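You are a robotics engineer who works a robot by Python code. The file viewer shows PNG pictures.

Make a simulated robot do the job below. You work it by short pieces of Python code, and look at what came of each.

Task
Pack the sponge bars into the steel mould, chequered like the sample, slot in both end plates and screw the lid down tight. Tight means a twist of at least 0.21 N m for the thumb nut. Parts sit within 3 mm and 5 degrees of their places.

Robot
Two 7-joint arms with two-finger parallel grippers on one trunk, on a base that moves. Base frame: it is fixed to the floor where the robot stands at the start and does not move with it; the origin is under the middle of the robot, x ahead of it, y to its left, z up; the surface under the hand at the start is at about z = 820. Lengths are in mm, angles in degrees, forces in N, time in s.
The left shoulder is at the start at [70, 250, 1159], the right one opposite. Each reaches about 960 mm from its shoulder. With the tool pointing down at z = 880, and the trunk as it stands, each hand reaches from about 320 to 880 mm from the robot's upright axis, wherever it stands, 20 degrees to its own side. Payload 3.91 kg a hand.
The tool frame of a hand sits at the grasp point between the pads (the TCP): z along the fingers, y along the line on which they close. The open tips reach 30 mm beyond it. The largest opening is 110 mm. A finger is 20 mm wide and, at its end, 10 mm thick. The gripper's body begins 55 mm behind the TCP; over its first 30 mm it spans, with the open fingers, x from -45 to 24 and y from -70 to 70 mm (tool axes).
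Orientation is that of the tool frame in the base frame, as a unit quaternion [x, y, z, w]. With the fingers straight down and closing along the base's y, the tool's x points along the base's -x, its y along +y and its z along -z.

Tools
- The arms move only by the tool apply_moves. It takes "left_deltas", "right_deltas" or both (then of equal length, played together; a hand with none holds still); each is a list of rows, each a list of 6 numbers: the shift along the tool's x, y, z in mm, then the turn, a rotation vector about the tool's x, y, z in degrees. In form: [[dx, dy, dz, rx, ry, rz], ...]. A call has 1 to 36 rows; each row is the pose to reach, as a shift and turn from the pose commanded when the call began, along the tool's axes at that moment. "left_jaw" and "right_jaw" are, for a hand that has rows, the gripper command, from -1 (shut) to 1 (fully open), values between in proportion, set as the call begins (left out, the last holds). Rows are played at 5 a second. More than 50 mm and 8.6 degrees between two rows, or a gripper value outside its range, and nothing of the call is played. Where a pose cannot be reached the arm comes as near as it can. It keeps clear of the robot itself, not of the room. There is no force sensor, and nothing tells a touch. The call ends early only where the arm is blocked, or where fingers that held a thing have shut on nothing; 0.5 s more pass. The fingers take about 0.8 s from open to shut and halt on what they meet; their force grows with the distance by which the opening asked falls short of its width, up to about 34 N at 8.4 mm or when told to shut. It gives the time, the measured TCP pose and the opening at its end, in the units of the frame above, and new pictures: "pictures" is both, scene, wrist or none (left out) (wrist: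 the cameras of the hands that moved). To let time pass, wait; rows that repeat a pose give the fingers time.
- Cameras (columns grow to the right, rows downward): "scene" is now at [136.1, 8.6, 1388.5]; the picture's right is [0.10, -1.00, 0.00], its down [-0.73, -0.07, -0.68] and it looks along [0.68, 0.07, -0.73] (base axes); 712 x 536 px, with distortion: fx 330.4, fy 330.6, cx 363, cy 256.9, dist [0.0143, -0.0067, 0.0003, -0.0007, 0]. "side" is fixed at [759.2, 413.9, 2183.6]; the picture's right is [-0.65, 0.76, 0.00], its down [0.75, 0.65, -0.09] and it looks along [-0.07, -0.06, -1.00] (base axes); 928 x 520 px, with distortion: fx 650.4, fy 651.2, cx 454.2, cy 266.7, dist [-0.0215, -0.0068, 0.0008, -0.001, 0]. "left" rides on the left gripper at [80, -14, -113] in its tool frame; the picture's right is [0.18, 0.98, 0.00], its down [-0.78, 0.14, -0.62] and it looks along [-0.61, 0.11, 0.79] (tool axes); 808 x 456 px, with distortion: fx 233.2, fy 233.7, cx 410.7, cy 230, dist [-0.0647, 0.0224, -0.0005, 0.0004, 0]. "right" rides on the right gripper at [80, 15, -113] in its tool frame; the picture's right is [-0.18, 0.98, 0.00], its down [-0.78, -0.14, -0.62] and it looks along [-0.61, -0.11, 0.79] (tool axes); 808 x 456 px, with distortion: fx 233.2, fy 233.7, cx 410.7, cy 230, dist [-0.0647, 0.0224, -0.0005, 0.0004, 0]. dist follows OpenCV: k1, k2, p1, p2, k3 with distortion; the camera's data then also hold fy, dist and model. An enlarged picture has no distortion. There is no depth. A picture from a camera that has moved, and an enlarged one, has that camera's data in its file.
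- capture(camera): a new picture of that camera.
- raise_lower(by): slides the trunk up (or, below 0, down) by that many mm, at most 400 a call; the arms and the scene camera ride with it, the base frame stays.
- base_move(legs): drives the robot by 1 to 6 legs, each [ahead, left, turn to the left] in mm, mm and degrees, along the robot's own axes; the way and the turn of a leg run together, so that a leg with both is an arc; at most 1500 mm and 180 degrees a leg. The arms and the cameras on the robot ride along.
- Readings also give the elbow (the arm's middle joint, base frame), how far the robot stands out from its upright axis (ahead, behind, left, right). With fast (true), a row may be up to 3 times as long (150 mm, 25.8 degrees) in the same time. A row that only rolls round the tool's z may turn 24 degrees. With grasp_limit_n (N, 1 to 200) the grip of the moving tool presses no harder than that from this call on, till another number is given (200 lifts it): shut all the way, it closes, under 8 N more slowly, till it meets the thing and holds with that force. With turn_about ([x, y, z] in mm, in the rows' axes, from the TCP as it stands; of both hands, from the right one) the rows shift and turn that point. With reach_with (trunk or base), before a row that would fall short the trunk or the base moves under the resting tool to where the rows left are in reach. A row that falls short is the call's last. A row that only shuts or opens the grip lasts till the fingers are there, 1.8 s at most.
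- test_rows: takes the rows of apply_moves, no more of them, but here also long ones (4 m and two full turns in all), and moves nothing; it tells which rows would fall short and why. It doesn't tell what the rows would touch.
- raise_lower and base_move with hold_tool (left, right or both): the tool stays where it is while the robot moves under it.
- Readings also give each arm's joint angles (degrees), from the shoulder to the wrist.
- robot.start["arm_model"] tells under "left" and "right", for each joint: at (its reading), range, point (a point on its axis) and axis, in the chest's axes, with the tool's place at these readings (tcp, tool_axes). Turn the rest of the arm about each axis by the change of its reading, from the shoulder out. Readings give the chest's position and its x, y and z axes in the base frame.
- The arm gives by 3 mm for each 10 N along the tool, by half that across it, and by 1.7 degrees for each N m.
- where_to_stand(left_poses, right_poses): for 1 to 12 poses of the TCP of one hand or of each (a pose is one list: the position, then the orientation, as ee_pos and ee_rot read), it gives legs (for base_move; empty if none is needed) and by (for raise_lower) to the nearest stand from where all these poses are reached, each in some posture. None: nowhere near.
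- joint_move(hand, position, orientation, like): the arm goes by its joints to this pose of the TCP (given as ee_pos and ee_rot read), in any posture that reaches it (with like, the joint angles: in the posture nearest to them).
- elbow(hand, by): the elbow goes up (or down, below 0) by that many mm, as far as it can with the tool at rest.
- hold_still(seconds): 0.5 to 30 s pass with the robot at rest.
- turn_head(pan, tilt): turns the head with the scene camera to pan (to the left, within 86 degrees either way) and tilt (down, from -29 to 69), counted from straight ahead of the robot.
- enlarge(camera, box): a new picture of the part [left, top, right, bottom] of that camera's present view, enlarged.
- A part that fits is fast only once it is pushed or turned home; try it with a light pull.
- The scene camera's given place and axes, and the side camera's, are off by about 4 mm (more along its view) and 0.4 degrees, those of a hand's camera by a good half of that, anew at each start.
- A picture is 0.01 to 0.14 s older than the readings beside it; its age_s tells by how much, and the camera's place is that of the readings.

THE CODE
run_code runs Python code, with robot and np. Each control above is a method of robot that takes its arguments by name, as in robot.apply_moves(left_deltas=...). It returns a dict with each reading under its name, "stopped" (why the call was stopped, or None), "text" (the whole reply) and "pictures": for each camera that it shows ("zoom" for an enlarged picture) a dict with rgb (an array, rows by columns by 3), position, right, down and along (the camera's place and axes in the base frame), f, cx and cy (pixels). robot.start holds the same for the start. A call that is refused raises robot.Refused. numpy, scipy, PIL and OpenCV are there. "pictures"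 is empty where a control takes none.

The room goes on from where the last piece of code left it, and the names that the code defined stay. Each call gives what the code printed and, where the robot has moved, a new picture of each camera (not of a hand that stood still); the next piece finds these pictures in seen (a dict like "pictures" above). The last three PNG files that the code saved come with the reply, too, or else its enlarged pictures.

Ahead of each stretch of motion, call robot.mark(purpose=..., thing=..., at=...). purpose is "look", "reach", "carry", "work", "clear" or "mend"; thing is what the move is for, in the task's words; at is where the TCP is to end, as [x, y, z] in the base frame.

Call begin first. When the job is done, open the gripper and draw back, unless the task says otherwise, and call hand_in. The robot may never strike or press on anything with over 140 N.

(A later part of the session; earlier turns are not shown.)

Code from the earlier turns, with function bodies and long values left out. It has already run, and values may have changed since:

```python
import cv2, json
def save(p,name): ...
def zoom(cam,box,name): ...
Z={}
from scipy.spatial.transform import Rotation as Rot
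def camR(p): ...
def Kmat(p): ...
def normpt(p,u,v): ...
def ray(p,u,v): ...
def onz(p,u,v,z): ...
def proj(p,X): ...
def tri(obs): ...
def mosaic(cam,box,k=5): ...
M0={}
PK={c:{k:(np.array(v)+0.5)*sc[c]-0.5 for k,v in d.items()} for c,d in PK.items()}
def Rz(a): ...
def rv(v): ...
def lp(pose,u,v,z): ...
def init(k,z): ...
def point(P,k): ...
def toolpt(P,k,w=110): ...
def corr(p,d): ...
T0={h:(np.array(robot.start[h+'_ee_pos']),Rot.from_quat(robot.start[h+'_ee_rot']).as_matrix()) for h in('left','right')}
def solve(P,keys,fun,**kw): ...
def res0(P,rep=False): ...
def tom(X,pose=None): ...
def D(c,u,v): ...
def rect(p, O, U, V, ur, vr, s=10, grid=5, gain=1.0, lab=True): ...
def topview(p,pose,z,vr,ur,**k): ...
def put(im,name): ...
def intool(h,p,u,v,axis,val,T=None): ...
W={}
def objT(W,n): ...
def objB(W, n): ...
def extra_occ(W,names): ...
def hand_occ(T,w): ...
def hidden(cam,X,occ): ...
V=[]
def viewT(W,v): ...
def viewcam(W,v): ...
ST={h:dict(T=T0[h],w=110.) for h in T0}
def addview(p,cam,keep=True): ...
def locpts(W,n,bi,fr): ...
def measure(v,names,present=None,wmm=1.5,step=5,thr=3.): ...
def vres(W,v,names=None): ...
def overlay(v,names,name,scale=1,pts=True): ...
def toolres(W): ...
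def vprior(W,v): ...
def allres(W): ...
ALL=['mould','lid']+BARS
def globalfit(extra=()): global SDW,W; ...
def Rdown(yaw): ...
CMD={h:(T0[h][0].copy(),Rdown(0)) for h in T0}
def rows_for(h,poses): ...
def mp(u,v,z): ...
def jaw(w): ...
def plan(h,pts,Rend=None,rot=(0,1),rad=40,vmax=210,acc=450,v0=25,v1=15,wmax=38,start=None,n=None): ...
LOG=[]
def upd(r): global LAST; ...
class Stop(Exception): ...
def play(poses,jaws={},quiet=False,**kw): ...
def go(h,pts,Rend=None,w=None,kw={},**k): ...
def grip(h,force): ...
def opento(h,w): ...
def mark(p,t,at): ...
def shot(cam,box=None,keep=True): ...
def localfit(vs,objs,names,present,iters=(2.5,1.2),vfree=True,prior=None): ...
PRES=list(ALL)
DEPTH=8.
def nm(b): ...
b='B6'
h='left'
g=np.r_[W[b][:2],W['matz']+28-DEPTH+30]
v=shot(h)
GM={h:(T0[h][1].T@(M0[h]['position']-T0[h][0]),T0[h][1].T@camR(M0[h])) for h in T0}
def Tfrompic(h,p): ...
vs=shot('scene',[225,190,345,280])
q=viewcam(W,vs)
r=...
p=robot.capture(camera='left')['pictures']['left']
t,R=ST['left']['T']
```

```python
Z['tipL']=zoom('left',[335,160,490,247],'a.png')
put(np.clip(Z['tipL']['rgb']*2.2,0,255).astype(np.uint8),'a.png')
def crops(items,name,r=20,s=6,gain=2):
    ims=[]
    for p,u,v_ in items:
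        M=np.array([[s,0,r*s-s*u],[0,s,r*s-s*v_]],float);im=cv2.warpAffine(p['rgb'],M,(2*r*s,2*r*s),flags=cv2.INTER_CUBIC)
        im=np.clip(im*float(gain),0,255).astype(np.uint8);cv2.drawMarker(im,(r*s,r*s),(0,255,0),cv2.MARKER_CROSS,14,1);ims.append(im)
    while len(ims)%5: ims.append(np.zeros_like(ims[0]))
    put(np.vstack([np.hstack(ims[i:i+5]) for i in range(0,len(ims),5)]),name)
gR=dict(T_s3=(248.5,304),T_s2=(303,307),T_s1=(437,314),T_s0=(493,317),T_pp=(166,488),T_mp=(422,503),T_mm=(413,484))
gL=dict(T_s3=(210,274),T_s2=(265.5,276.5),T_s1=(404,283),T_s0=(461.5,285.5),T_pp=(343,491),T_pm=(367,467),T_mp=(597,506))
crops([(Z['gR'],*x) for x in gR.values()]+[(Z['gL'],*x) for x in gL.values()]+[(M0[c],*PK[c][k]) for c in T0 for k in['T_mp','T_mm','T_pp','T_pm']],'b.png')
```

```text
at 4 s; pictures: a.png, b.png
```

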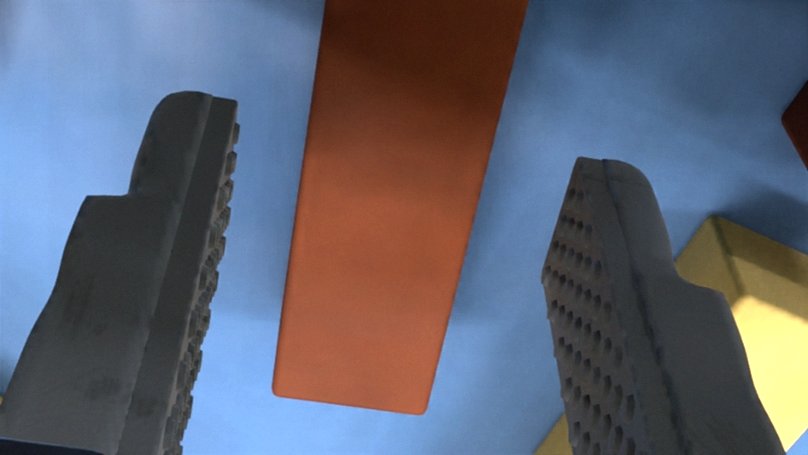

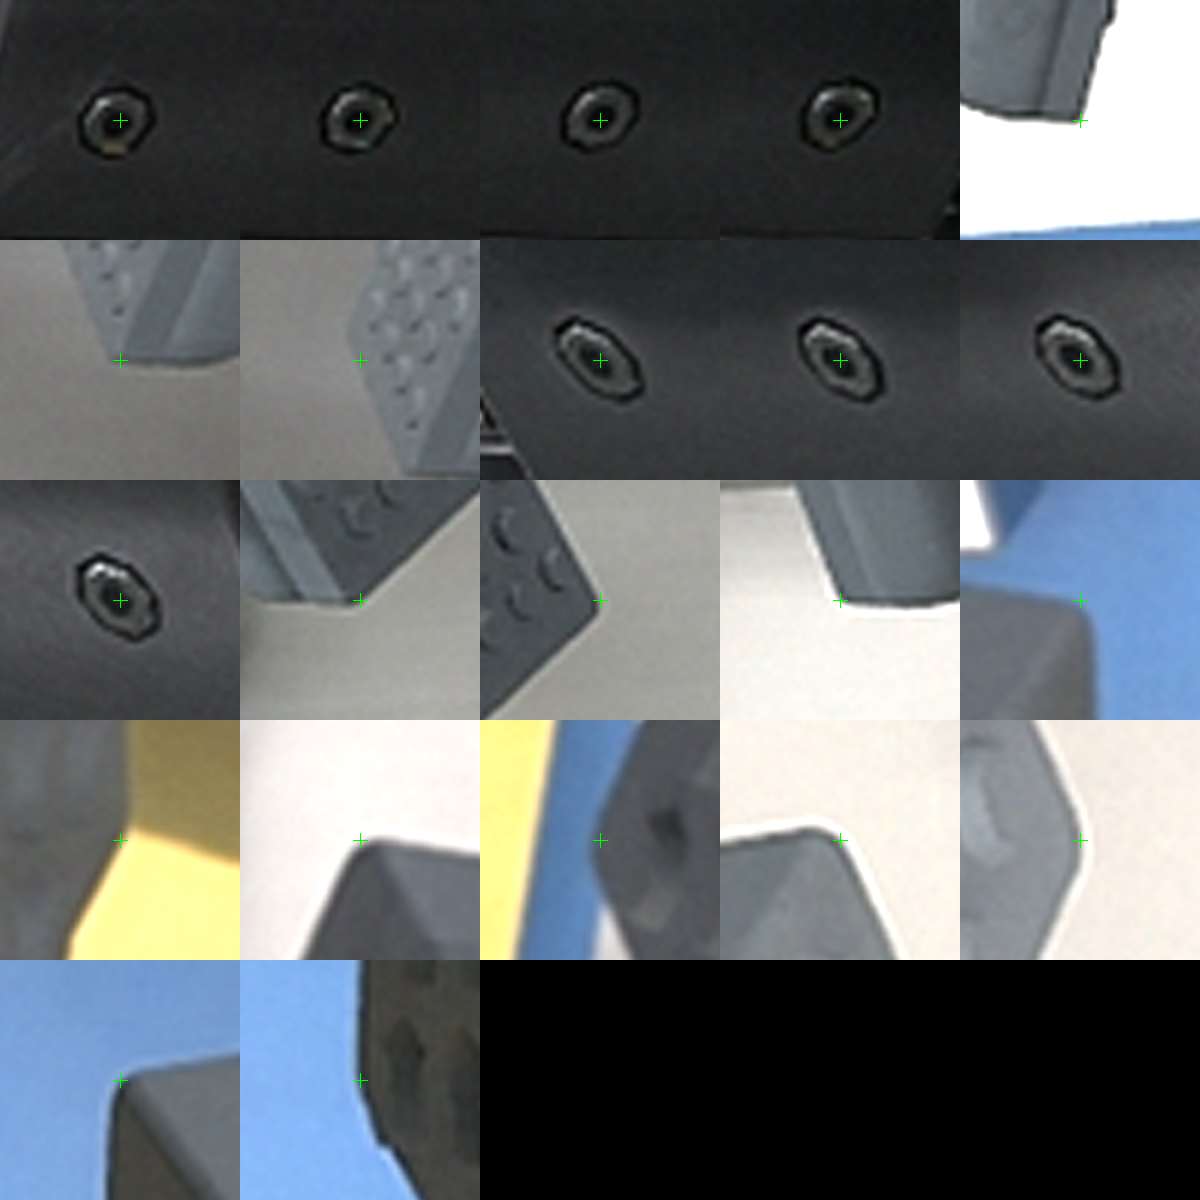

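```python
gR.update(T_s3=(247.8,304.2),T_mm=(410.5,479));gL.update(T_pp=(341.5,492),T_pm=(367.5,468),T_s0=(461.2,285),T_s1=(403.6,282.5))
PK['left']['T_mm']=PK['left']['T_mm']+[1.5,-3];PK['left']['T_mp']=PK['left']['T_mp']+[2,0];PK['right']['T_mp']=PK['right']['T_mp']+[-.5,-3]
TP=[]
for c,i in(('left',2),('right',3)):
    TP+=[(i,M0[c],PK[c][k],i,k,110.) for k in PK[c] if k[:2]=='T_']
TP+=[(0,Z['gR'],np.array(x),3,k,110.) for k,x in gR.items()]+[(0,Z['gL'],np.array(x),2,k,110.) for k,x in gL.items()]
TP+=[(4,Z['tipL'],np.array(x),4,k,44.1) for k,x in dict(T_mp=(237.5,100),T_pp=(577.5,156),T_pm=(541,279)).items()]
q=viewcam(W,vs);t,R=V[4]['T']
for k,(y,z) in dict(T_pp=(22.2,34.4),T_mp=(-23.6,34.4),T_s3=(45.3,-47.5),T_s2=(24.1,-47.5),T_s0=(-48.7,-47.5)).items():
    TP.append((5,vs['p'],proj(q,t+R@[9.4,y,z])[0],4,k,44.1))
for v in V:
    if v['cam'] in T0: v['read']=v['T'];v['T']=Tfrompic(v['cam'],v['p'])
for h in T0: W['g_'+h]=np.zeros(6)
W['tool']=np.r_[W['tool'][:5],.5,30]
def toolpt(P,k,w=110):
    t=P['tool']
    if k[2]=='s': return np.array([t[1],[-t[3],-t[4],t[4],t[3]][int(k[3])],t[2]])
    return np.array([t[0]*(1 if k[3]=='p' else -1),(w/2+t[5])*(1 if k[2]=='p' else -1),t[6]])
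def viewT(W,v):
    d=W['v%d'%v['id']];g=W['g_'+v['cam']];t,R=v['T']; return t+R@g[:3]+d[:3],rv(d[3:])@R@rv(g[3:])
def addview(p,cam,keep=True):
    v=dict(p=p,cam=cam,id=len(V),hands={h:dict(ST[h]) for h in ST},obs={},keep=keep)
    if cam in ST: v.update(T=Tfrompic(cam,p),read=ST[cam]['T'],cmd=CMD[cam])
    v['im']=cv2.GaussianBlur(np.sqrt(p['rgb'].astype(np.float32))*16,(0,0),1.0).astype(np.float32)
    W['v%d'%v['id']]=np.zeros(6); V.append(v); return v
def withp(q,p): q=dict(q);q.pop('dist',None);q.pop('fy',None);q.update({k:p[k] for k in('f','cx','cy','rgb','dist','fy') if k in p});return q
def toolres(W):
    r=[];cq={};ct={}
    for i,p,px,j,k,w in TP:
        if i not in cq: cq[i]=viewcam(W,V[i])
        if j not in ct: ct[j]=viewT(W,V[j])
        t,R=ct[j];r.append((proj(withp(cq[i],p),t+R@toolpt(W,k,w))[0]-px)/(.7 if V[i]['cam']=='scene' else 2.))
    return np.concatenate(r)
def dT(A,B): return np.r_[A[0]-B[0],np.degrees(Rot.from_matrix(A[1]@B[1].T).as_rotvec())]
SIGV=[.6,.1]
def vprior(W,v):
    r=W['v%d'%v['id']]/(np.repeat([.01,.001],3) if v['cam']=='side' else np.repeat(SIGV,3))
    if 'read' in v: r=np.r_[r,dT(viewT(W,v),v['read'])/np.repeat([1.,.15],3)]
    return r
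def allres(W):
    r=[toolres(W),[(W['tool'][6]-30)/.4]]
    for v in V:
        if v['keep']: r+=[vres(W,v),vprior(W,v)]
    for c in('m_scene','m_side','m_left','m_right','g_left','g_right'): r.append(W[c]/np.repeat([4,.4],3))
    return np.concatenate(r)
def globalfit():
    global SDW
    objs=set(n for v in V if v['keep'] for n in v['obs'])
    keys=['m_scene','m_side','m_left','m_right','g_left','g_right','tool','mz','matz','md','bd','ld']+sorted(objs)+['v%d'%v['id'] for v in V if v['keep']]
    W2,SDW,s=solve(W,keys,lambda W:np.r_[allres(W),W['md'][5]-14],max_nfev=12); W.update(W2); return keys
def report():
    for v in V:
        if 'read' in v and v['keep']: print(v['id'],v['cam'],'vis-pic',W['v%d'%v['id']],'vis-read',dT(viewT(W,v),v['read']),'vis-cmd',dT(viewT(W,v),v['cmd']) if 'cmd' in v else '')
V[4]['cmd']=CMD['left'];W['v4'][:3]=[1.6,-.5,-.8];W['v4'][3:]=0
keys=globalfit()
for v in V: measure(v,ALL,wmm=1.2,step=8)
keys=globalfit()
for k in keys: print(k,W[k],SDW[k])
report();print(toolres(W).round(1))
```

```text
m_scene [-2.56 -0.91  1.86 -0.23  0.19  0.02] [0.82 0.95 0.89 0.08 0.08 0.1 ]
m_side [-2.44 -0.51 -1.52 -0.01 -0.04 -0.11] [1.71 1.24 1.02 0.05 0.07 0.08]
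m_left [ 1.27 -0.22 -1.95  0.   -0.01  0.  ] [0.27 0.15 0.45 0.05 0.09 0.07]
m_right [ 1.17  0.15 -1.73 -0.07 -0.11  0.01] [0.27 0.15 0.45 0.06 0.1  0.08]
g_left [-0.93 -0.43 -0.34 -0.04 -0.09  0.07] [0.68 0.67 0.7  0.08 0.11 0.1 ]
g_right [ 0.04 -0.27 -0.91  0.03  0.05  0.03] [0.9  0.81 0.81 0.11 0.13 0.13]
tool [  9.64  23.21 -63.88  45.89  25.17   0.85  30.04] [0.08 0.22 0.43 0.1  0.07 0.08 0.39]
mz [840.14] [0.71]
matz [826.5] [0.71]
md [ 74.07 114.03  72.95  56.85  81.59  14.  ] [0.08 0.09 0.05 0.09 0.15 1.  ]
bd [54.76 13.84 13.19] [0.04 0.02 0.04]
ld [ 54.68 113.96   4.77] [0.07 0.11 0.18]
B1 [491.38 426.93  13.07] [0.69 0.58 0.13]
B2 [494.63 383.64  12.4 ] [0.66 0.58 0.13]
B3 [609.99 464.26  12.44] [0.72 0.58 0.13]
B4 [621.63 411.52  12.42] [0.68 0.57 0.13]
B5 [517.94 278.23  12.43] [0.6  0.56 0.13]
B6 [605.33 217.54  27.8 ] [0.58 0.54 0.11]
B7 [752.17  37.71  76.94] [0.6  0.59 0.14]
B8 [ 769.05 -238.67   14.14] [0.79 0.63 0.13]
Y1 [736.9  492.17  12.41] [0.76 0.61 0.13]
Y2 [749.85 444.24  27.01] [0.72 0.61 0.12]
Y3 [760.2  386.82  12.46] [0.68 0.61 0.12]
Y4 [644.85 306.14  12.44] [0.61 0.55 0.12]
Y5 [723.5  172.96  80.19] [0.57 0.57 0.12]
Y6 [ 698.09 -132.93   95.71] [0.69 0.59 0.13]
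Y7 [ 655.05 -300.42   21.78] [0.84 0.61 0.17]
lid [ 878.31 -158.45   12.75] [0.73 0.69 0.09]
mould [607.59  33.92  12.39] [0.58 0.54 0.08]
v0 [ 0.19 -0.12 -0.18  0.01  0.01  0.01] [0.52 0.5  0.52 0.07 0.07 0.07]
v1 [-0. -0. -0. -0. -0. -0.] [0.01 0.01 0.01 0.   0.   0.  ]
v2 [-0.58  0.35  0.27 -0.02  0.01  0.03] [0.46 0.45 0.43 0.07 0.08 0.07]
v3 [-0.   -0.01  0.02 -0.    0.   -0.  ] [0.59 0.59 0.59 0.1  0.1  0.1 ]
v4 [ 0.7  -0.04 -0.26  0.03 -0.01 -0.03] [0.45 0.46 0.43 0.07 0.08 0.07]
v5 [-0.25  0.1   0.22 -0.02  0.   -0.01] [0.52 0.5  0.52 0.08 0.07 0.07]
2 left vis-pic [-0.58  0.35  0.27 -0.02  0.01  0.03] vis-read [ 0.35 -0.08  0.61  0.02 -0.08 -0.04] vis-cmd 
3 right vis-pic [-0.   -0.01  0.02 -0.    0.   -0.  ] vis-read [-0.04 -0.27  0.93 -0.04  0.05 -0.03] vis-cmd 
4 left vis-pic [ 0.7  -0.04 -0.26  0.03 -0.01 -0.03] vis-read [-0.33 -0.4  -1.65  0.05  0.08  0.09] vis-cmd [-1.07 -0.95  1.43  0.11 -0.14 -0.29]
[-0.7  0.5 -0.7  0.9  0.2 -0.2 -0.7  0.8 -0.1 -0.3  0.4 -0.  -0.1  0.3 -0.4 -0.1 -0.7  0.1  0.2  0.   0.1 -0.3  0.4  0.6 -0.1 -0.3 -0.2 -0.4 -0.   0.  -0.3
  0.1  0.3  0.3 -0.4  0.1  0.  -0.6 -0.3 -1.   0.1  0.6 -1.6  0.4  0.4 -0.7 -0.6 -0.   0.2 -0.1  0.   0.  -0.2  0.1  0.2 -0.7 -0.7 -0.4  0.4  0.2  0.1  0.1
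 -0.5 -0.2 -0.2 -2.9 -0.3  0.2 -0.5  0.4 -0.8 -0.1 -0.5 -0.2  0.2 -0.1]
at 4 s; pictures: none, as the robot has not moved
```

```python
CMD['left']=viewT(W,V[4])
b='B6';h='left'
g=np.r_[W[b][:2],W['matz']+28-DEPTH+30]
mark('reach',nm(b),g)
go(h,[g],Rdown(W[b][2]),vmax=80)
grip(h,6)
v=shot(h);localfit([v],[],[n for n in PRES if n!=b],PRES,prior=.5)
W[b+'h']=np.r_[W[b][:2],W['matz']+14,0,0,W[b][2]]
localfit([v],[b+'h'],[b+'h'],[n for n in PRES if n!=b],vfree=False);print(W[b+'h'],W[b]);overlay(v,PRES+[b+'h'],'a.png',1.6);report()
```

```text
t=4.5 left n=3 pos [605.1 217.5 878.2] err [-0.23 -0.04  1.7 ] [ 0.   -0.    0.22] w 44.2 j [ 83  43 -94  97  84 -82  83]
t=6.1 left n=1 pos [604.9 217.1 878. ] err [-0.43 -0.44  1.5 ] [0.06 0.25 0.33] w 27.6 j [ 83  43 -94  97  84 -82  83]
[605.67 216.94 841.57   0.42   0.05  27.73] [605.33 217.54  27.8 ]
2 left vis-pic [-0.58  0.35  0.27 -0.02  0.01  0.03] vis-read [ 0.35 -0.08  0.61  0.02 -0.08 -0.04] vis-cmd 
3 right vis-pic [-0.   -0.01  0.02 -0.    0.   -0.  ] vis-read [-0.04 -0.27  0.93 -0.04  0.05 -0.03] vis-cmd 
4 left vis-pic [ 0.7  -0.04 -0.26  0.03 -0.01 -0.03] vis-read [-0.33 -0.4  -1.65  0.05  0.08  0.09] vis-cmd [-1.07 -0.95  1.43  0.11 -0.14 -0.29]
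6 left vis-pic [ 0.59  0.13  0.19  0.02  0.06 -0.03] vis-read [ 0.81  0.28 -0.64 -0.06 -0.01 -0.13] vis-cmd [ 0.38 -0.16  0.86 -0.01  0.24  0.2 ]
at 6 s; pictures: scene, left, side, a.png
```

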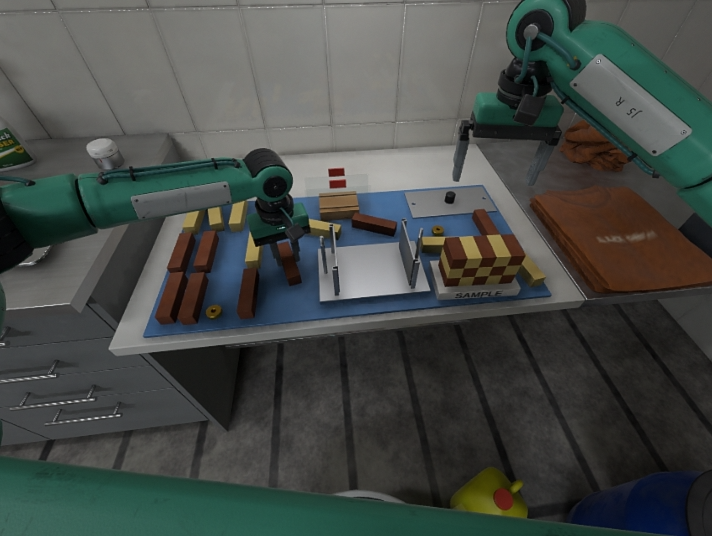

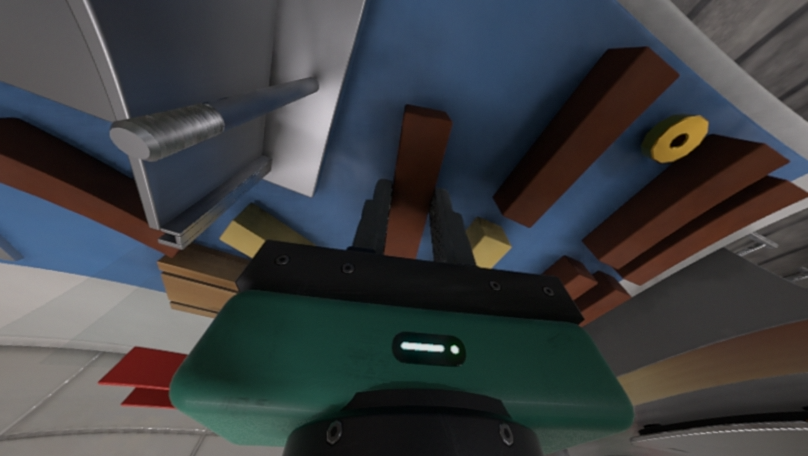

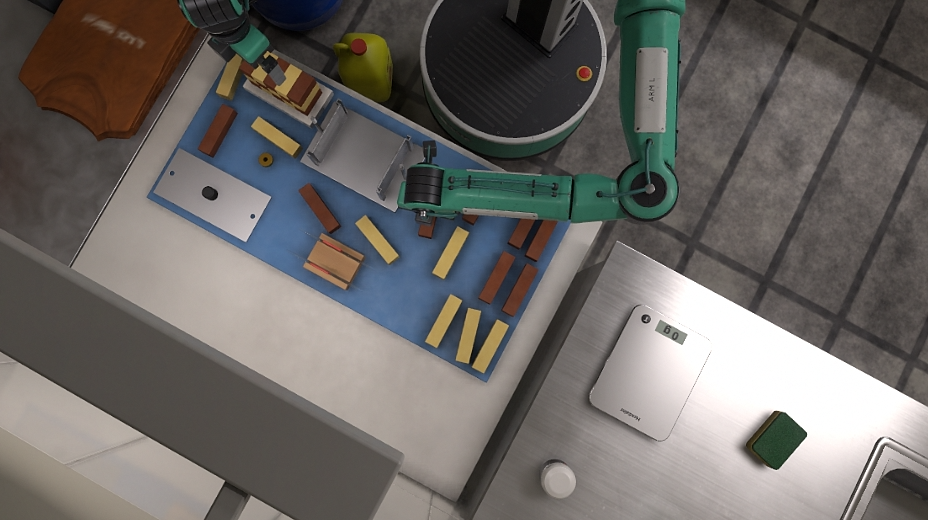

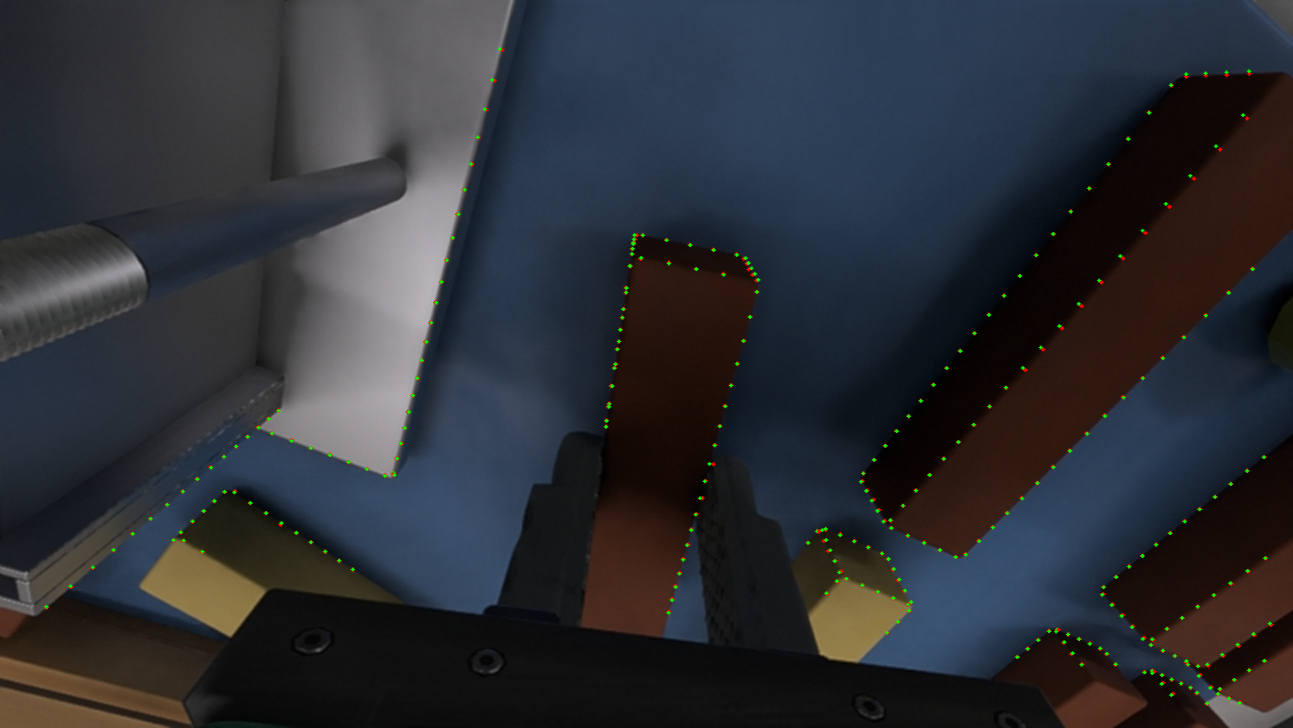

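```python
PRES.remove('B6');V[6]['obs'].pop('B6h')
RM=Rdown(W['mould'][2])
tgt=mp(0,35,50)
mark('carry',nm(b),tgt)
c=CMD[h][0];zt=mp(0,0,182)[2]
go(h,[[c[0],c[1],zt],mp(0,35,182),mp(0,35,66)],RM,rot=(30,90),rad=[(50,50),(35,35)])
def heldfit(v,b,guess):
    t,R=viewT(W,v);n=b+'h';X=t+R@guess
    W[n]=np.r_[X,0,0,np.degrees(np.arctan2(-R[1,0],-R[0,0]))]
    localfit([v],[n],[n],PRES,vfree=False,iters=(3,1.2));o=v['obs'].pop(n);v['held']=(n,o)
    return R.T@(W[n][:3]-t)
def tomo(X): t,R=objT(W,'mould');return R.T@(np.array(X)-t)
v=shot(h,[120,0,700,290]);W[b+'h']=np.r_[mp(0,35,30),0,0,W['mould'][2]]
localfit([v],[],PRES,PRES+[b+'h'],prior=.5);print(heldfit(v,b,[0,0,36]),tomo(W[b+'h'][:3]),W[b+'h'][3:]);report()
v['obs'][b+'h']=v['held'][1];overlay(v,PRES+[b+'h'],'a.png',1.6);v['obs'].pop(b+'h');
```

```text
t=9.1 left n=13 pos [600.9  67.1 908.3] err [ 0.82 -1.    2.16] [-0.28  0.43  0.24] w 27.6 j [ 86  25 -93  93  86 -86  80]
[-0.24 -0.13 37.81] [ 1.14 34.27 29.17] [ 0.15  0.88 12.52]
2 left vis-pic [-0.58  0.35  0.27 -0.02  0.01  0.03] vis-read [ 0.35 -0.08  0.61  0.02 -0.08 -0.04] vis-cmd 
3 right vis-pic [-0.   -0.01  0.02 -0.    0.   -0.  ] vis-read [-0.04 -0.27  0.93 -0.04  0.05 -0.03] vis-cmd 
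4 left vis-pic [ 0.7  -0.04 -0.26  0.03 -0.01 -0.03] vis-read [-0.33 -0.4  -1.65  0.05  0.08  0.09] vis-cmd [-1.07 -0.95  1.43  0.11 -0.14 -0.29]
6 left vis-pic [ 0.59  0.13  0.19  0.02  0.06 -0.03] vis-read [ 0.81  0.28 -0.64 -0.06 -0.01 -0.13] vis-cmd [ 0.38 -0.16  0.86 -0.01  0.24  0.2 ]
7 left vis-pic [-0.5  -0.14 -0.33  0.04 -0.03 -0.01] vis-read [ 0.32  0.73 -1.18  0.08 -0.22 -0.09] vis-cmd [ 1.14 -0.27  0.98 -0.19  0.21  0.15]
at 9 s; pictures: scene, left, side, a.png
```

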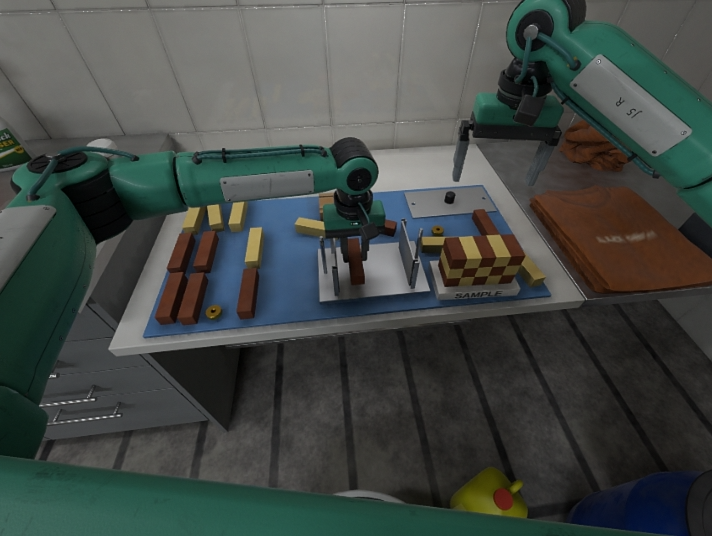

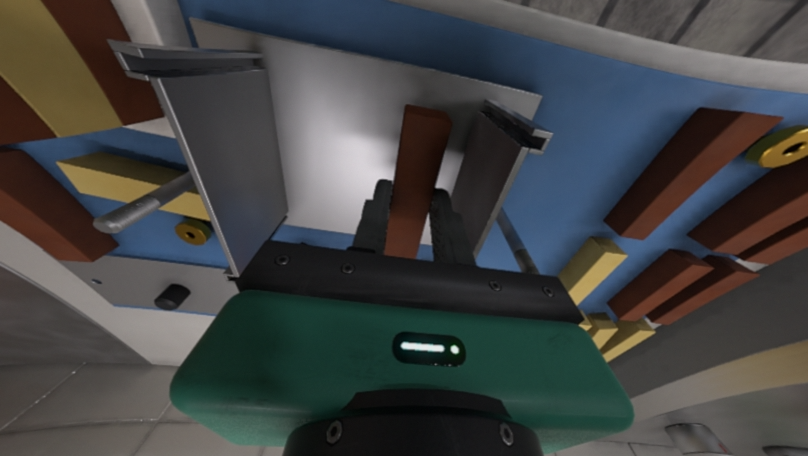

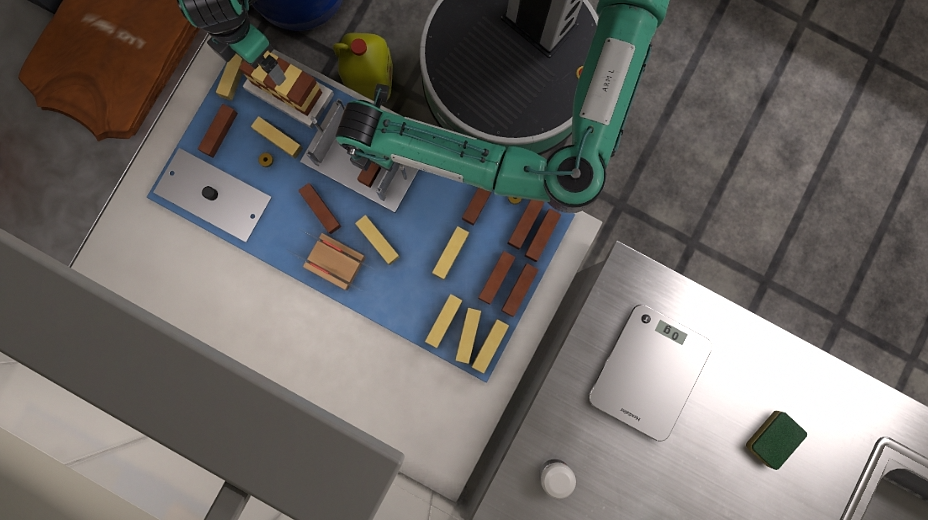

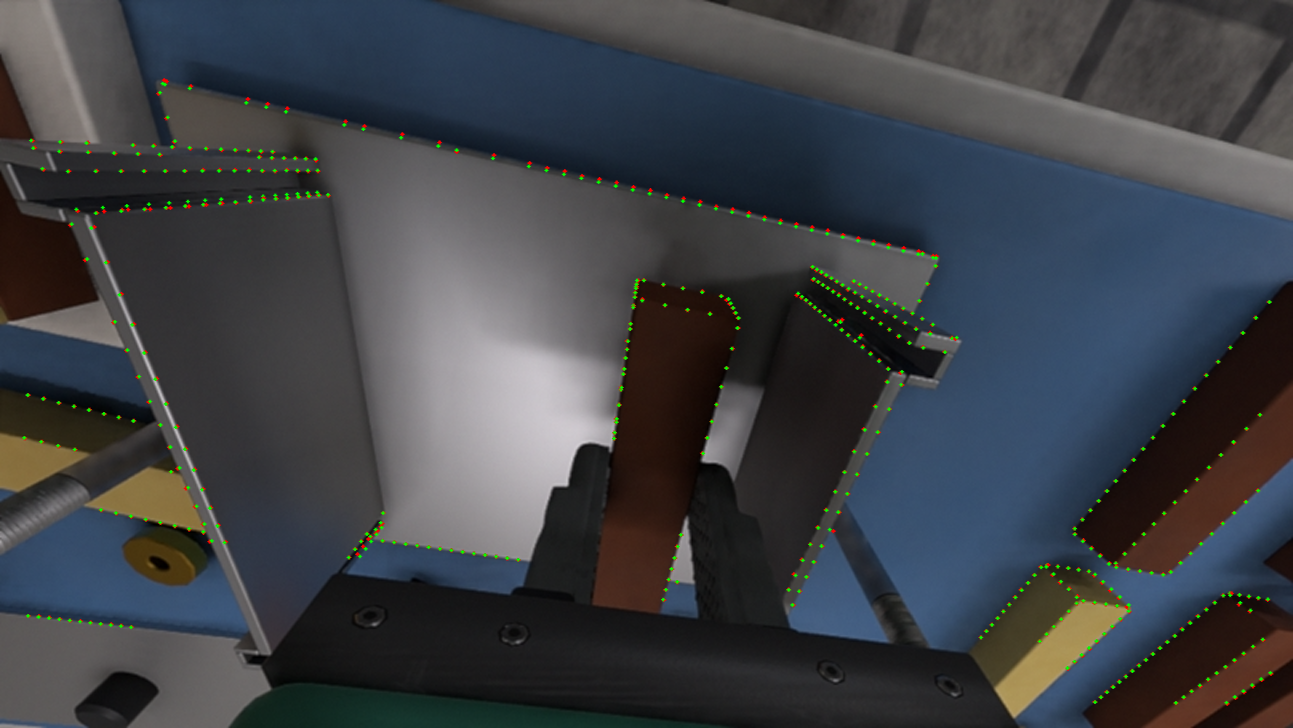

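```python
BM={'left':dT(viewT(W,v),CMD['left'])}   # bias (true - commanded) at the mould
BP={'left':np.array([.4,-.2,.9,0,.22,.18])}  # bias at the picks
def unb(B,p,R): return np.array(p)-B[:3],rv(-B[3:])@R
p,R=unb(BM[h],mp(0,35,50.9),RM)
go(h,[p],R,vmax=60)
mark('clear',nm(b),p);opento(h,35)
def placed(b,v_,layer,u=0.):
    W[b+'m']=np.r_[mp(u,v_,14+28*layer),0,0,W['mould'][2]];PRES.append(b+'m')
placed(b,35,0)
def pick(h,b,yaw=None,du=0.,zt=158,w=None,depth=DEPTH,force=6,look=True):
    yaw=W[b][2] if yaw is None else yaw
    g=np.r_[W[b][:2],W['matz']+28-depth+30]+Rz(yaw)@[du,0,0]
    p,R=unb(BP[h],g,Rdown(yaw));c=CMD[h][0];z=mp(0,0,zt)[2]
    mark('reach',nm(b),g)
    go(h,[[c[0],c[1],z],[p[0],p[1],z],p],R,w=w,rot=(max(20,z-c[2]-30),50),rad=[(30,30),(55,70)])
    return p,R
INH={}
def take(h,b,force=6):
    v=shot(h,[120,0,700,290]);localfit([v],[],PRES,PRES,prior=.5);BP[h]=dT(viewT(W,v),CMD[h])
    t,R=viewT(W,v);o=R.T@(objT(W,b)[0]-t);print(b,'bar in tool',o,'bias',BP[h])
    assert 34<o[2]<38 and abs(o[1])<2.5,o
    grip(h,force);assert 25<ST[h]['w']<29.5
    INH[h]=o*[1,0,1];PRES.remove(b)
b='Y4';pick(h,b);take(h,b)
```

```text
t=9.7 left n=2 pos [599.2  68.5 893.2] err [0.26 0.13 3.14] [-0.41  0.07  0.27] w 27.6 j [ 84  25 -93  93  84 -84  81]
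t=10.3 left n=1 pos [599.4  66.9 891.8] err [ 0.46 -1.47  1.74] [-0.42  0.18  0.27] w 34.7 j [ 84  25 -93  93  84 -84  81]
t=13.6 left n=15 pos [644.7 305.8 875.3] err [ 0.25 -0.54 -0.3 ] [-0.23  0.2   0.25] w 34.7 j [ 82  48 -92  89  85 -82  54]
Y4 bar in tool [-0.22 -0.38 34.14] bias [ 0.05  0.2  -0.96 -0.14  0.13  0.27]
t=15.0 left n=1 pos [644.8 305.8 875.5] err [ 0.35 -0.54 -0.1 ] [-0.23  0.2   0.36] w 27.3 j [ 82  48 -92  89  85 -82  54]
at 15 s; pictures: scene, left, side, 092_zoom.png
```

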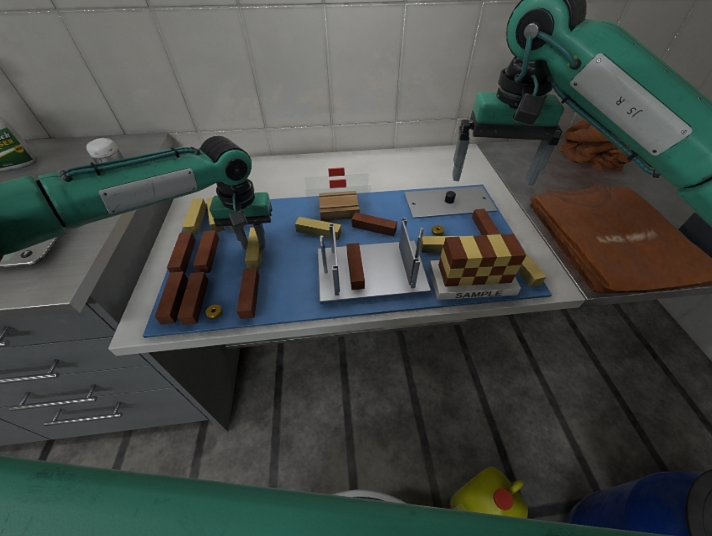

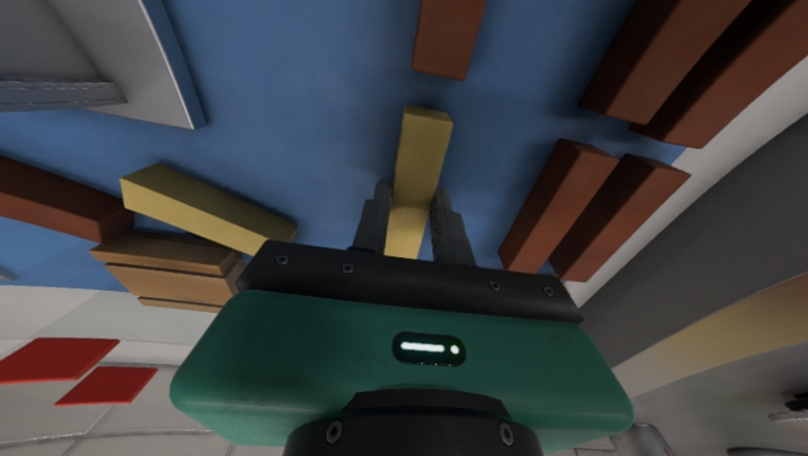

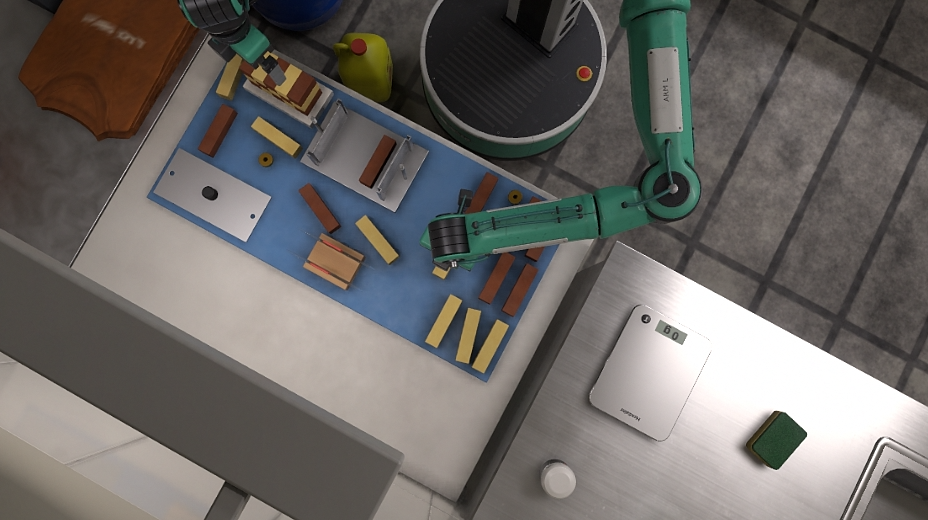

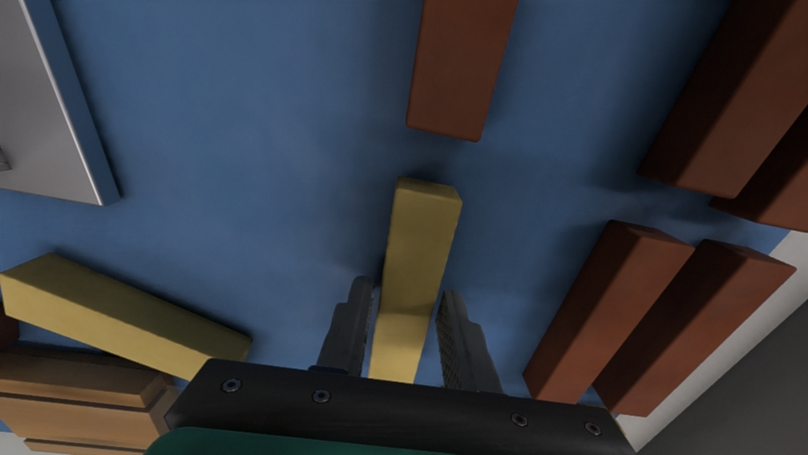

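```python
def inmould(): return [n for n in PRES if n.endswith('m') and n[0] in 'BY']
def fixz(names):
    for n in names:
        o=tomo(W[n][:3]);W[n][2]=mp(0,0,14+28*round((o[2]-14)/28))[2];W[n][3:5]=0
def barsfit(vs,names,iters=(2.5,1.0),extra=[]):
    for wmm in iters:
        for v in vs: measure(v,['mould']+names,PRES+extra,wmm=wmm)
        keys=list(names)+['v%d'%v['id'] for v in vs];x0={o:W[o].copy() for o in names}
        def f(Q): return np.concatenate([vres(Q,v) for v in vs]+[vprior(Q,v)*.5 for v in vs]+[(Q[o]-x0[o])/[3,3,.01,.01,.01,2] for o in names])
        Q,sd,s=solve(W,keys,f,max_nfev=15);W.update(Q)
    for n in names: print(' ',n,'u,v,z',tomo(W[n][:3]).round(1),'yaw',round(W[n][5]-W['mould'][2],2))
def survey(names,cams=('scene','side')):
    vs=[shot(c,dict(scene=[305,205,445,310],side=[280,100,455,205])[c],keep=False) for c in cams];barsfit(vs,names);return vs
survey(['B6m'])
def carry(h,b,v_,z,zt=180,vend=None):
    o=INH[h];p,R=unb(BM[h],mp(o[0],v_,z),RM);c=CMD[h][0];Z_=mp(0,0,zt)[2]
    mark('carry',nm(b),mp(o[0],v_ if vend is None else vend,z))
    go(h,[[c[0],c[1],Z_],[p[0],p[1],Z_],p],R,rot=(40,zt-z+15),rad=[(70,55),(30,30)])
def atmould(h,b,names=[]):
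    v=shot(h,[120,0,700,290]);t,R=viewT(W,v);W[b+'h']=np.r_[t+R@INH[h],0,0,W['mould'][2]]
    st=[n for n in PRES if n not in inmould()]
    localfit([v],[],st,PRES+[b+'h'],prior=.5);BM[h]=dT(viewT(W,v),CMD[h])
    o=heldfit(v,b,INH[h]);print('held',o,'bar at',tomo(W[b+'h'][:3]),W[b+'h'][3:]-[0,0,W['mould'][2]],'tcp',tomo(viewT(W,v)[0]),'bias',BM[h]);return v,o
carry(h,b,2,60,vend=29.7);v,o=atmould(h,b)
```

```text
B6m u,v,z [-0.4 34.5 14. ] yaw -0.05
t=18.6 left n=16 pos [606.9  34.6 901.2] err [ 1.09 -1.5   2.04] [-0.32  0.31  0.38] w 27.3 j [ 86  21 -94  89  86 -85  81]
held [-0.29  0.25 34.38] bar at [ 0.32  2.02 25.43] [ 0.05 -0.08  0.06] tcp [ 0.01  1.84 59.81] bias [ 1.4  -0.38  0.79 -0.3   0.15  0.26]
at 19 s; pictures: scene, left, side, 095_zoom.png, 096_zoom.png, 098_zoom.png
```

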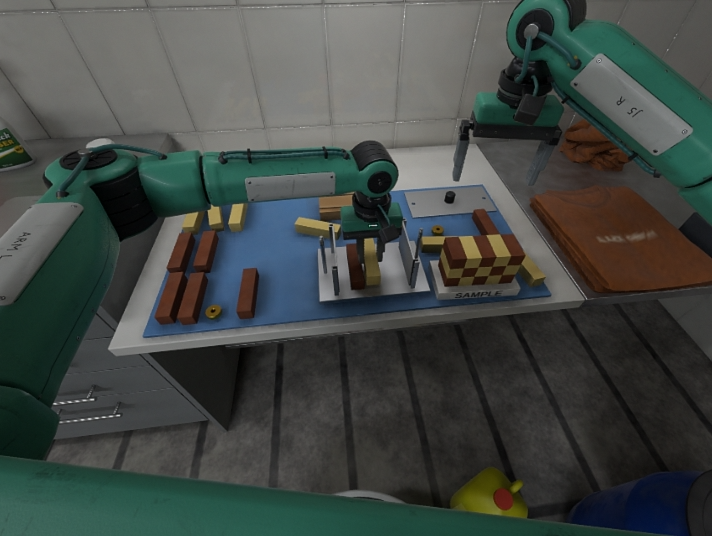

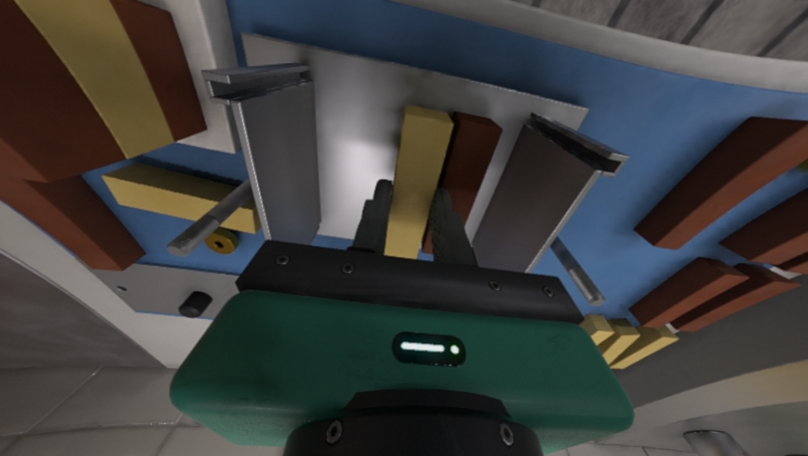

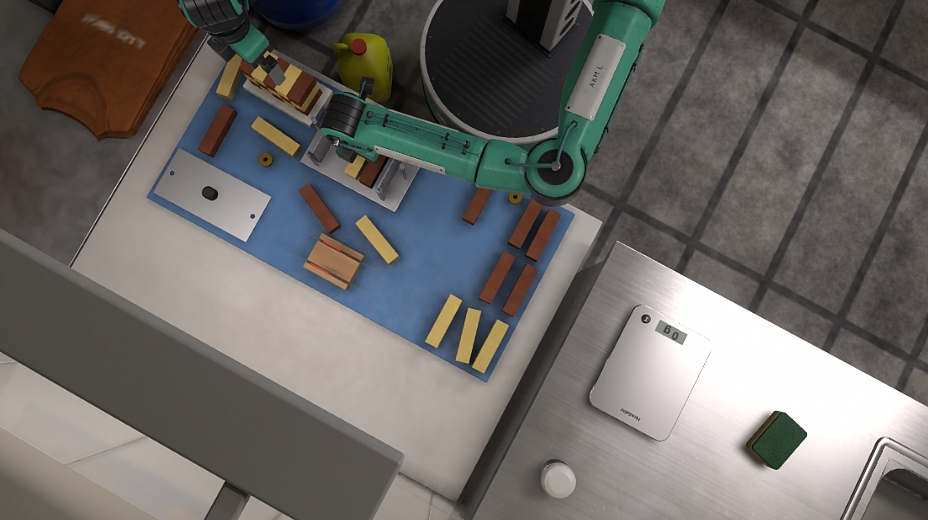

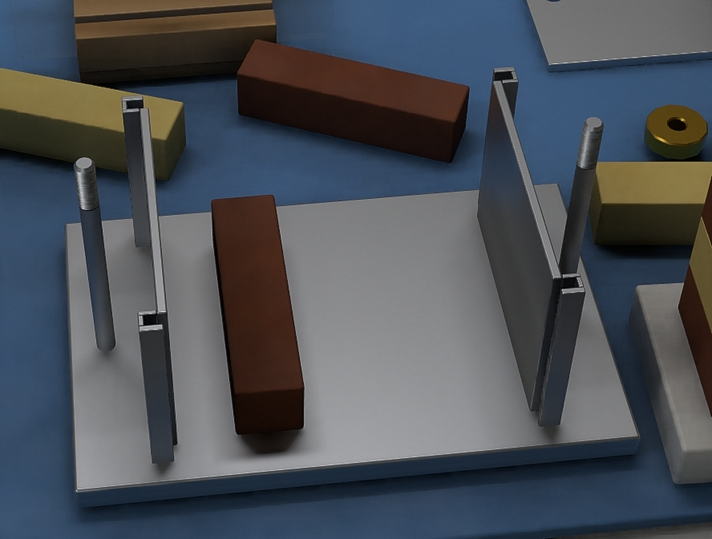

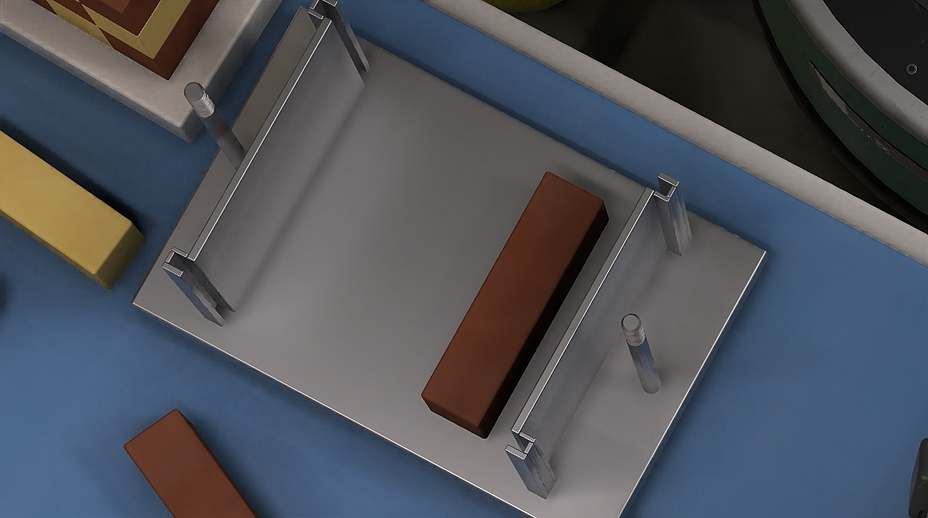

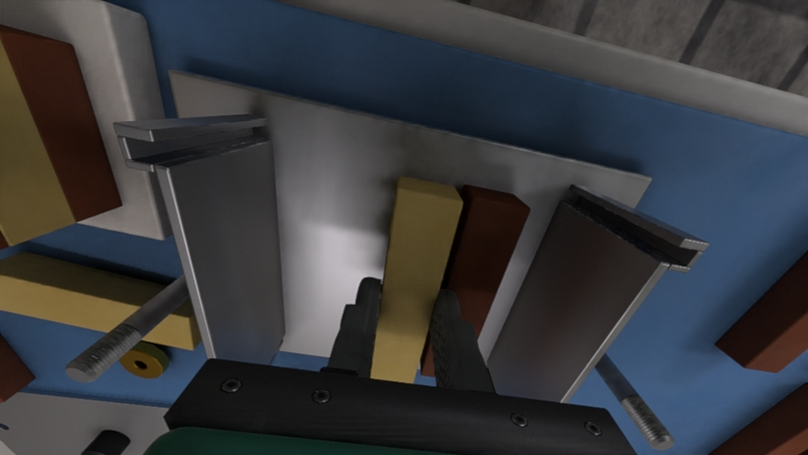

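```python
def slide(h,b,v_,z):
    p,R=unb(BM[h],mp(INH[h][0],v_,z),RM);mark('carry',nm(b),mp(INH[h][0],v_,z));go(h,[p],R,vmax=45,v1=10)
slide(h,b,29.8,59.2)
W['B6m'][:3]=mp(-.4,57.8,14)
v,o=atmould(h,b);barsfit([v],['B6m'],extra=[b+'h']);v['obs'].pop('B6m')
zoom('scene',[305,205,445,310],'a.png');
```

```text
t=19.7 left n=4 pos [599.7  62.2 900.9] err [ 0.12 -1.16  2.35] [0.01 0.41 0.49] w 27.3 j [ 86  24 -94  92  86 -85  81]
held [-0.39 -0.03 36.08] bar at [ 0.02 30.22 23.51] [-0.93  0.13  0.05] tcp [-0.4  30.06 59.59] bias [ 1.17 -0.16  1.18  0.    0.16  0.38]
  B6m u,v,z [-0.7 58.3 14. ] yaw -0.24
at 20 s; pictures: scene, left, side, a.png
```

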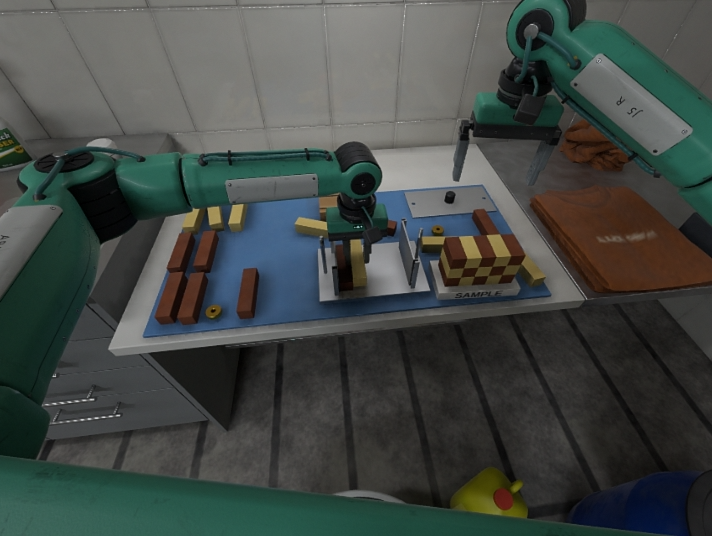

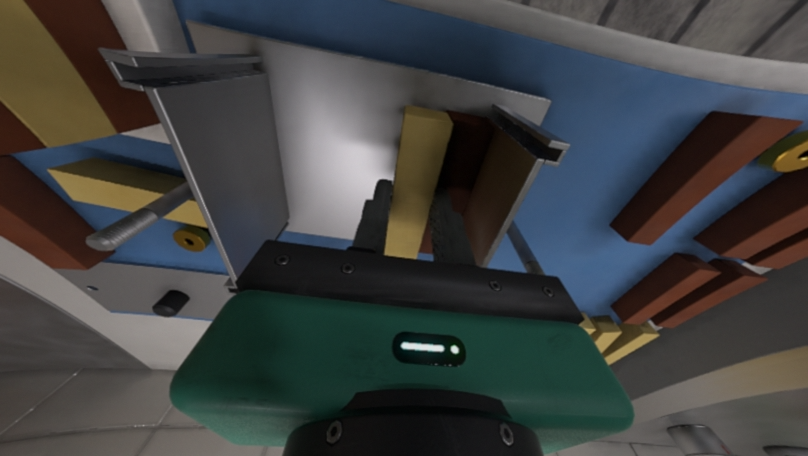

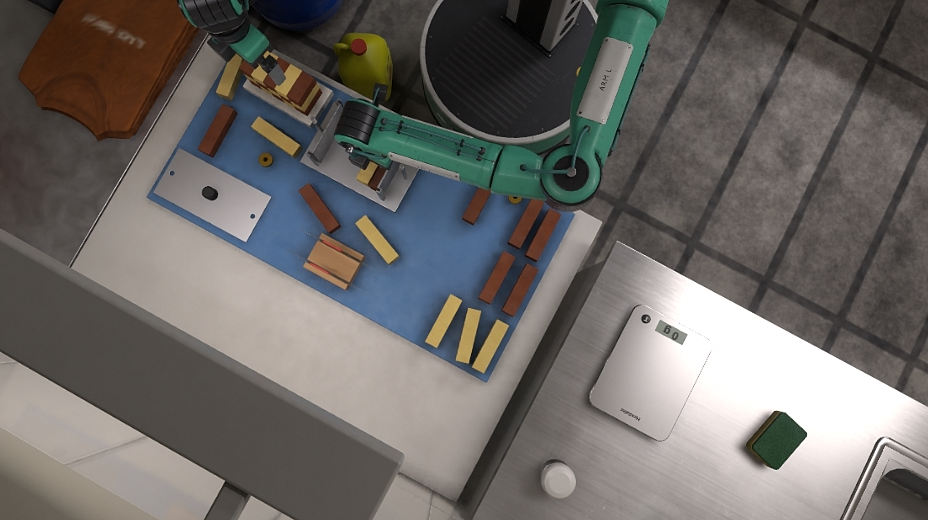

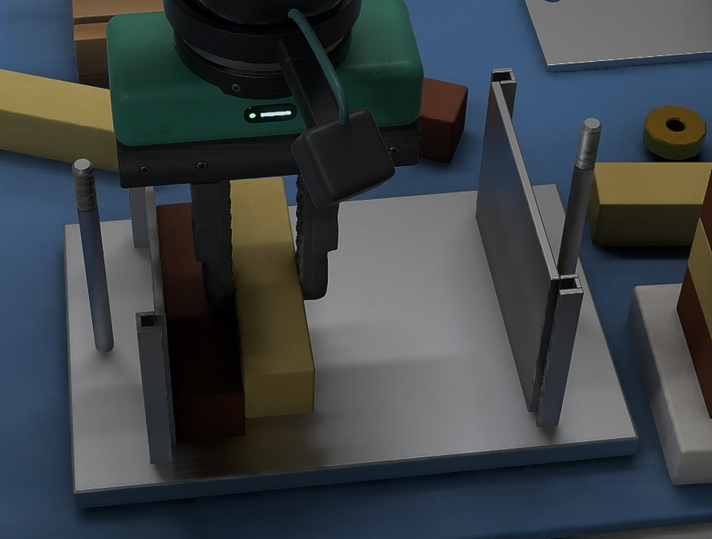

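```python
def release(h,b,v_,layer,w=35):
    mark('clear',nm(b),CMD[h][0]);opento(h,w);placed(b,v_,layer)
release(h,b,30,0)
b='B5';pick(h,b);take(h,b)
vs=survey(inmould());overlay(vs[0],PRES,'a.png',1.3);overlay(vs[1],PRES,'b.png',1.2)
```

```text
t=20.3 left n=1 pos [599.9  61.8 900.9] err [ 0.32 -1.56  2.35] [0.14 0.31 0.38] w 34.4 j [ 86  24 -94  92  86 -85  81]
t=23.6 left n=14 pos [517.2 277.1 878.4] err [-0.69 -0.92  0.94] [-0.04  0.25  0.46] w 34.4 j [ 82  57 -94 114  81 -82  70]
B5 bar in tool [-0.89  0.39 37.09] bias [-0.8  -0.32  0.13 -0.22  0.03  0.4 ]
t=24.3 left n=1 pos [517.1 278.4 878.4] err [-0.79  0.38  0.94] [-0.16  0.35  0.46] w 27.6 j [ 82  57 -94 114  81 -82  70]
  B6m u,v,z [-0.6 58.3 14. ] yaw -0.09
  Y4m u,v,z [-0.2 29.8 14. ] yaw 0.09
at 24 s; pictures: scene, left, side, a.png, b.png
```

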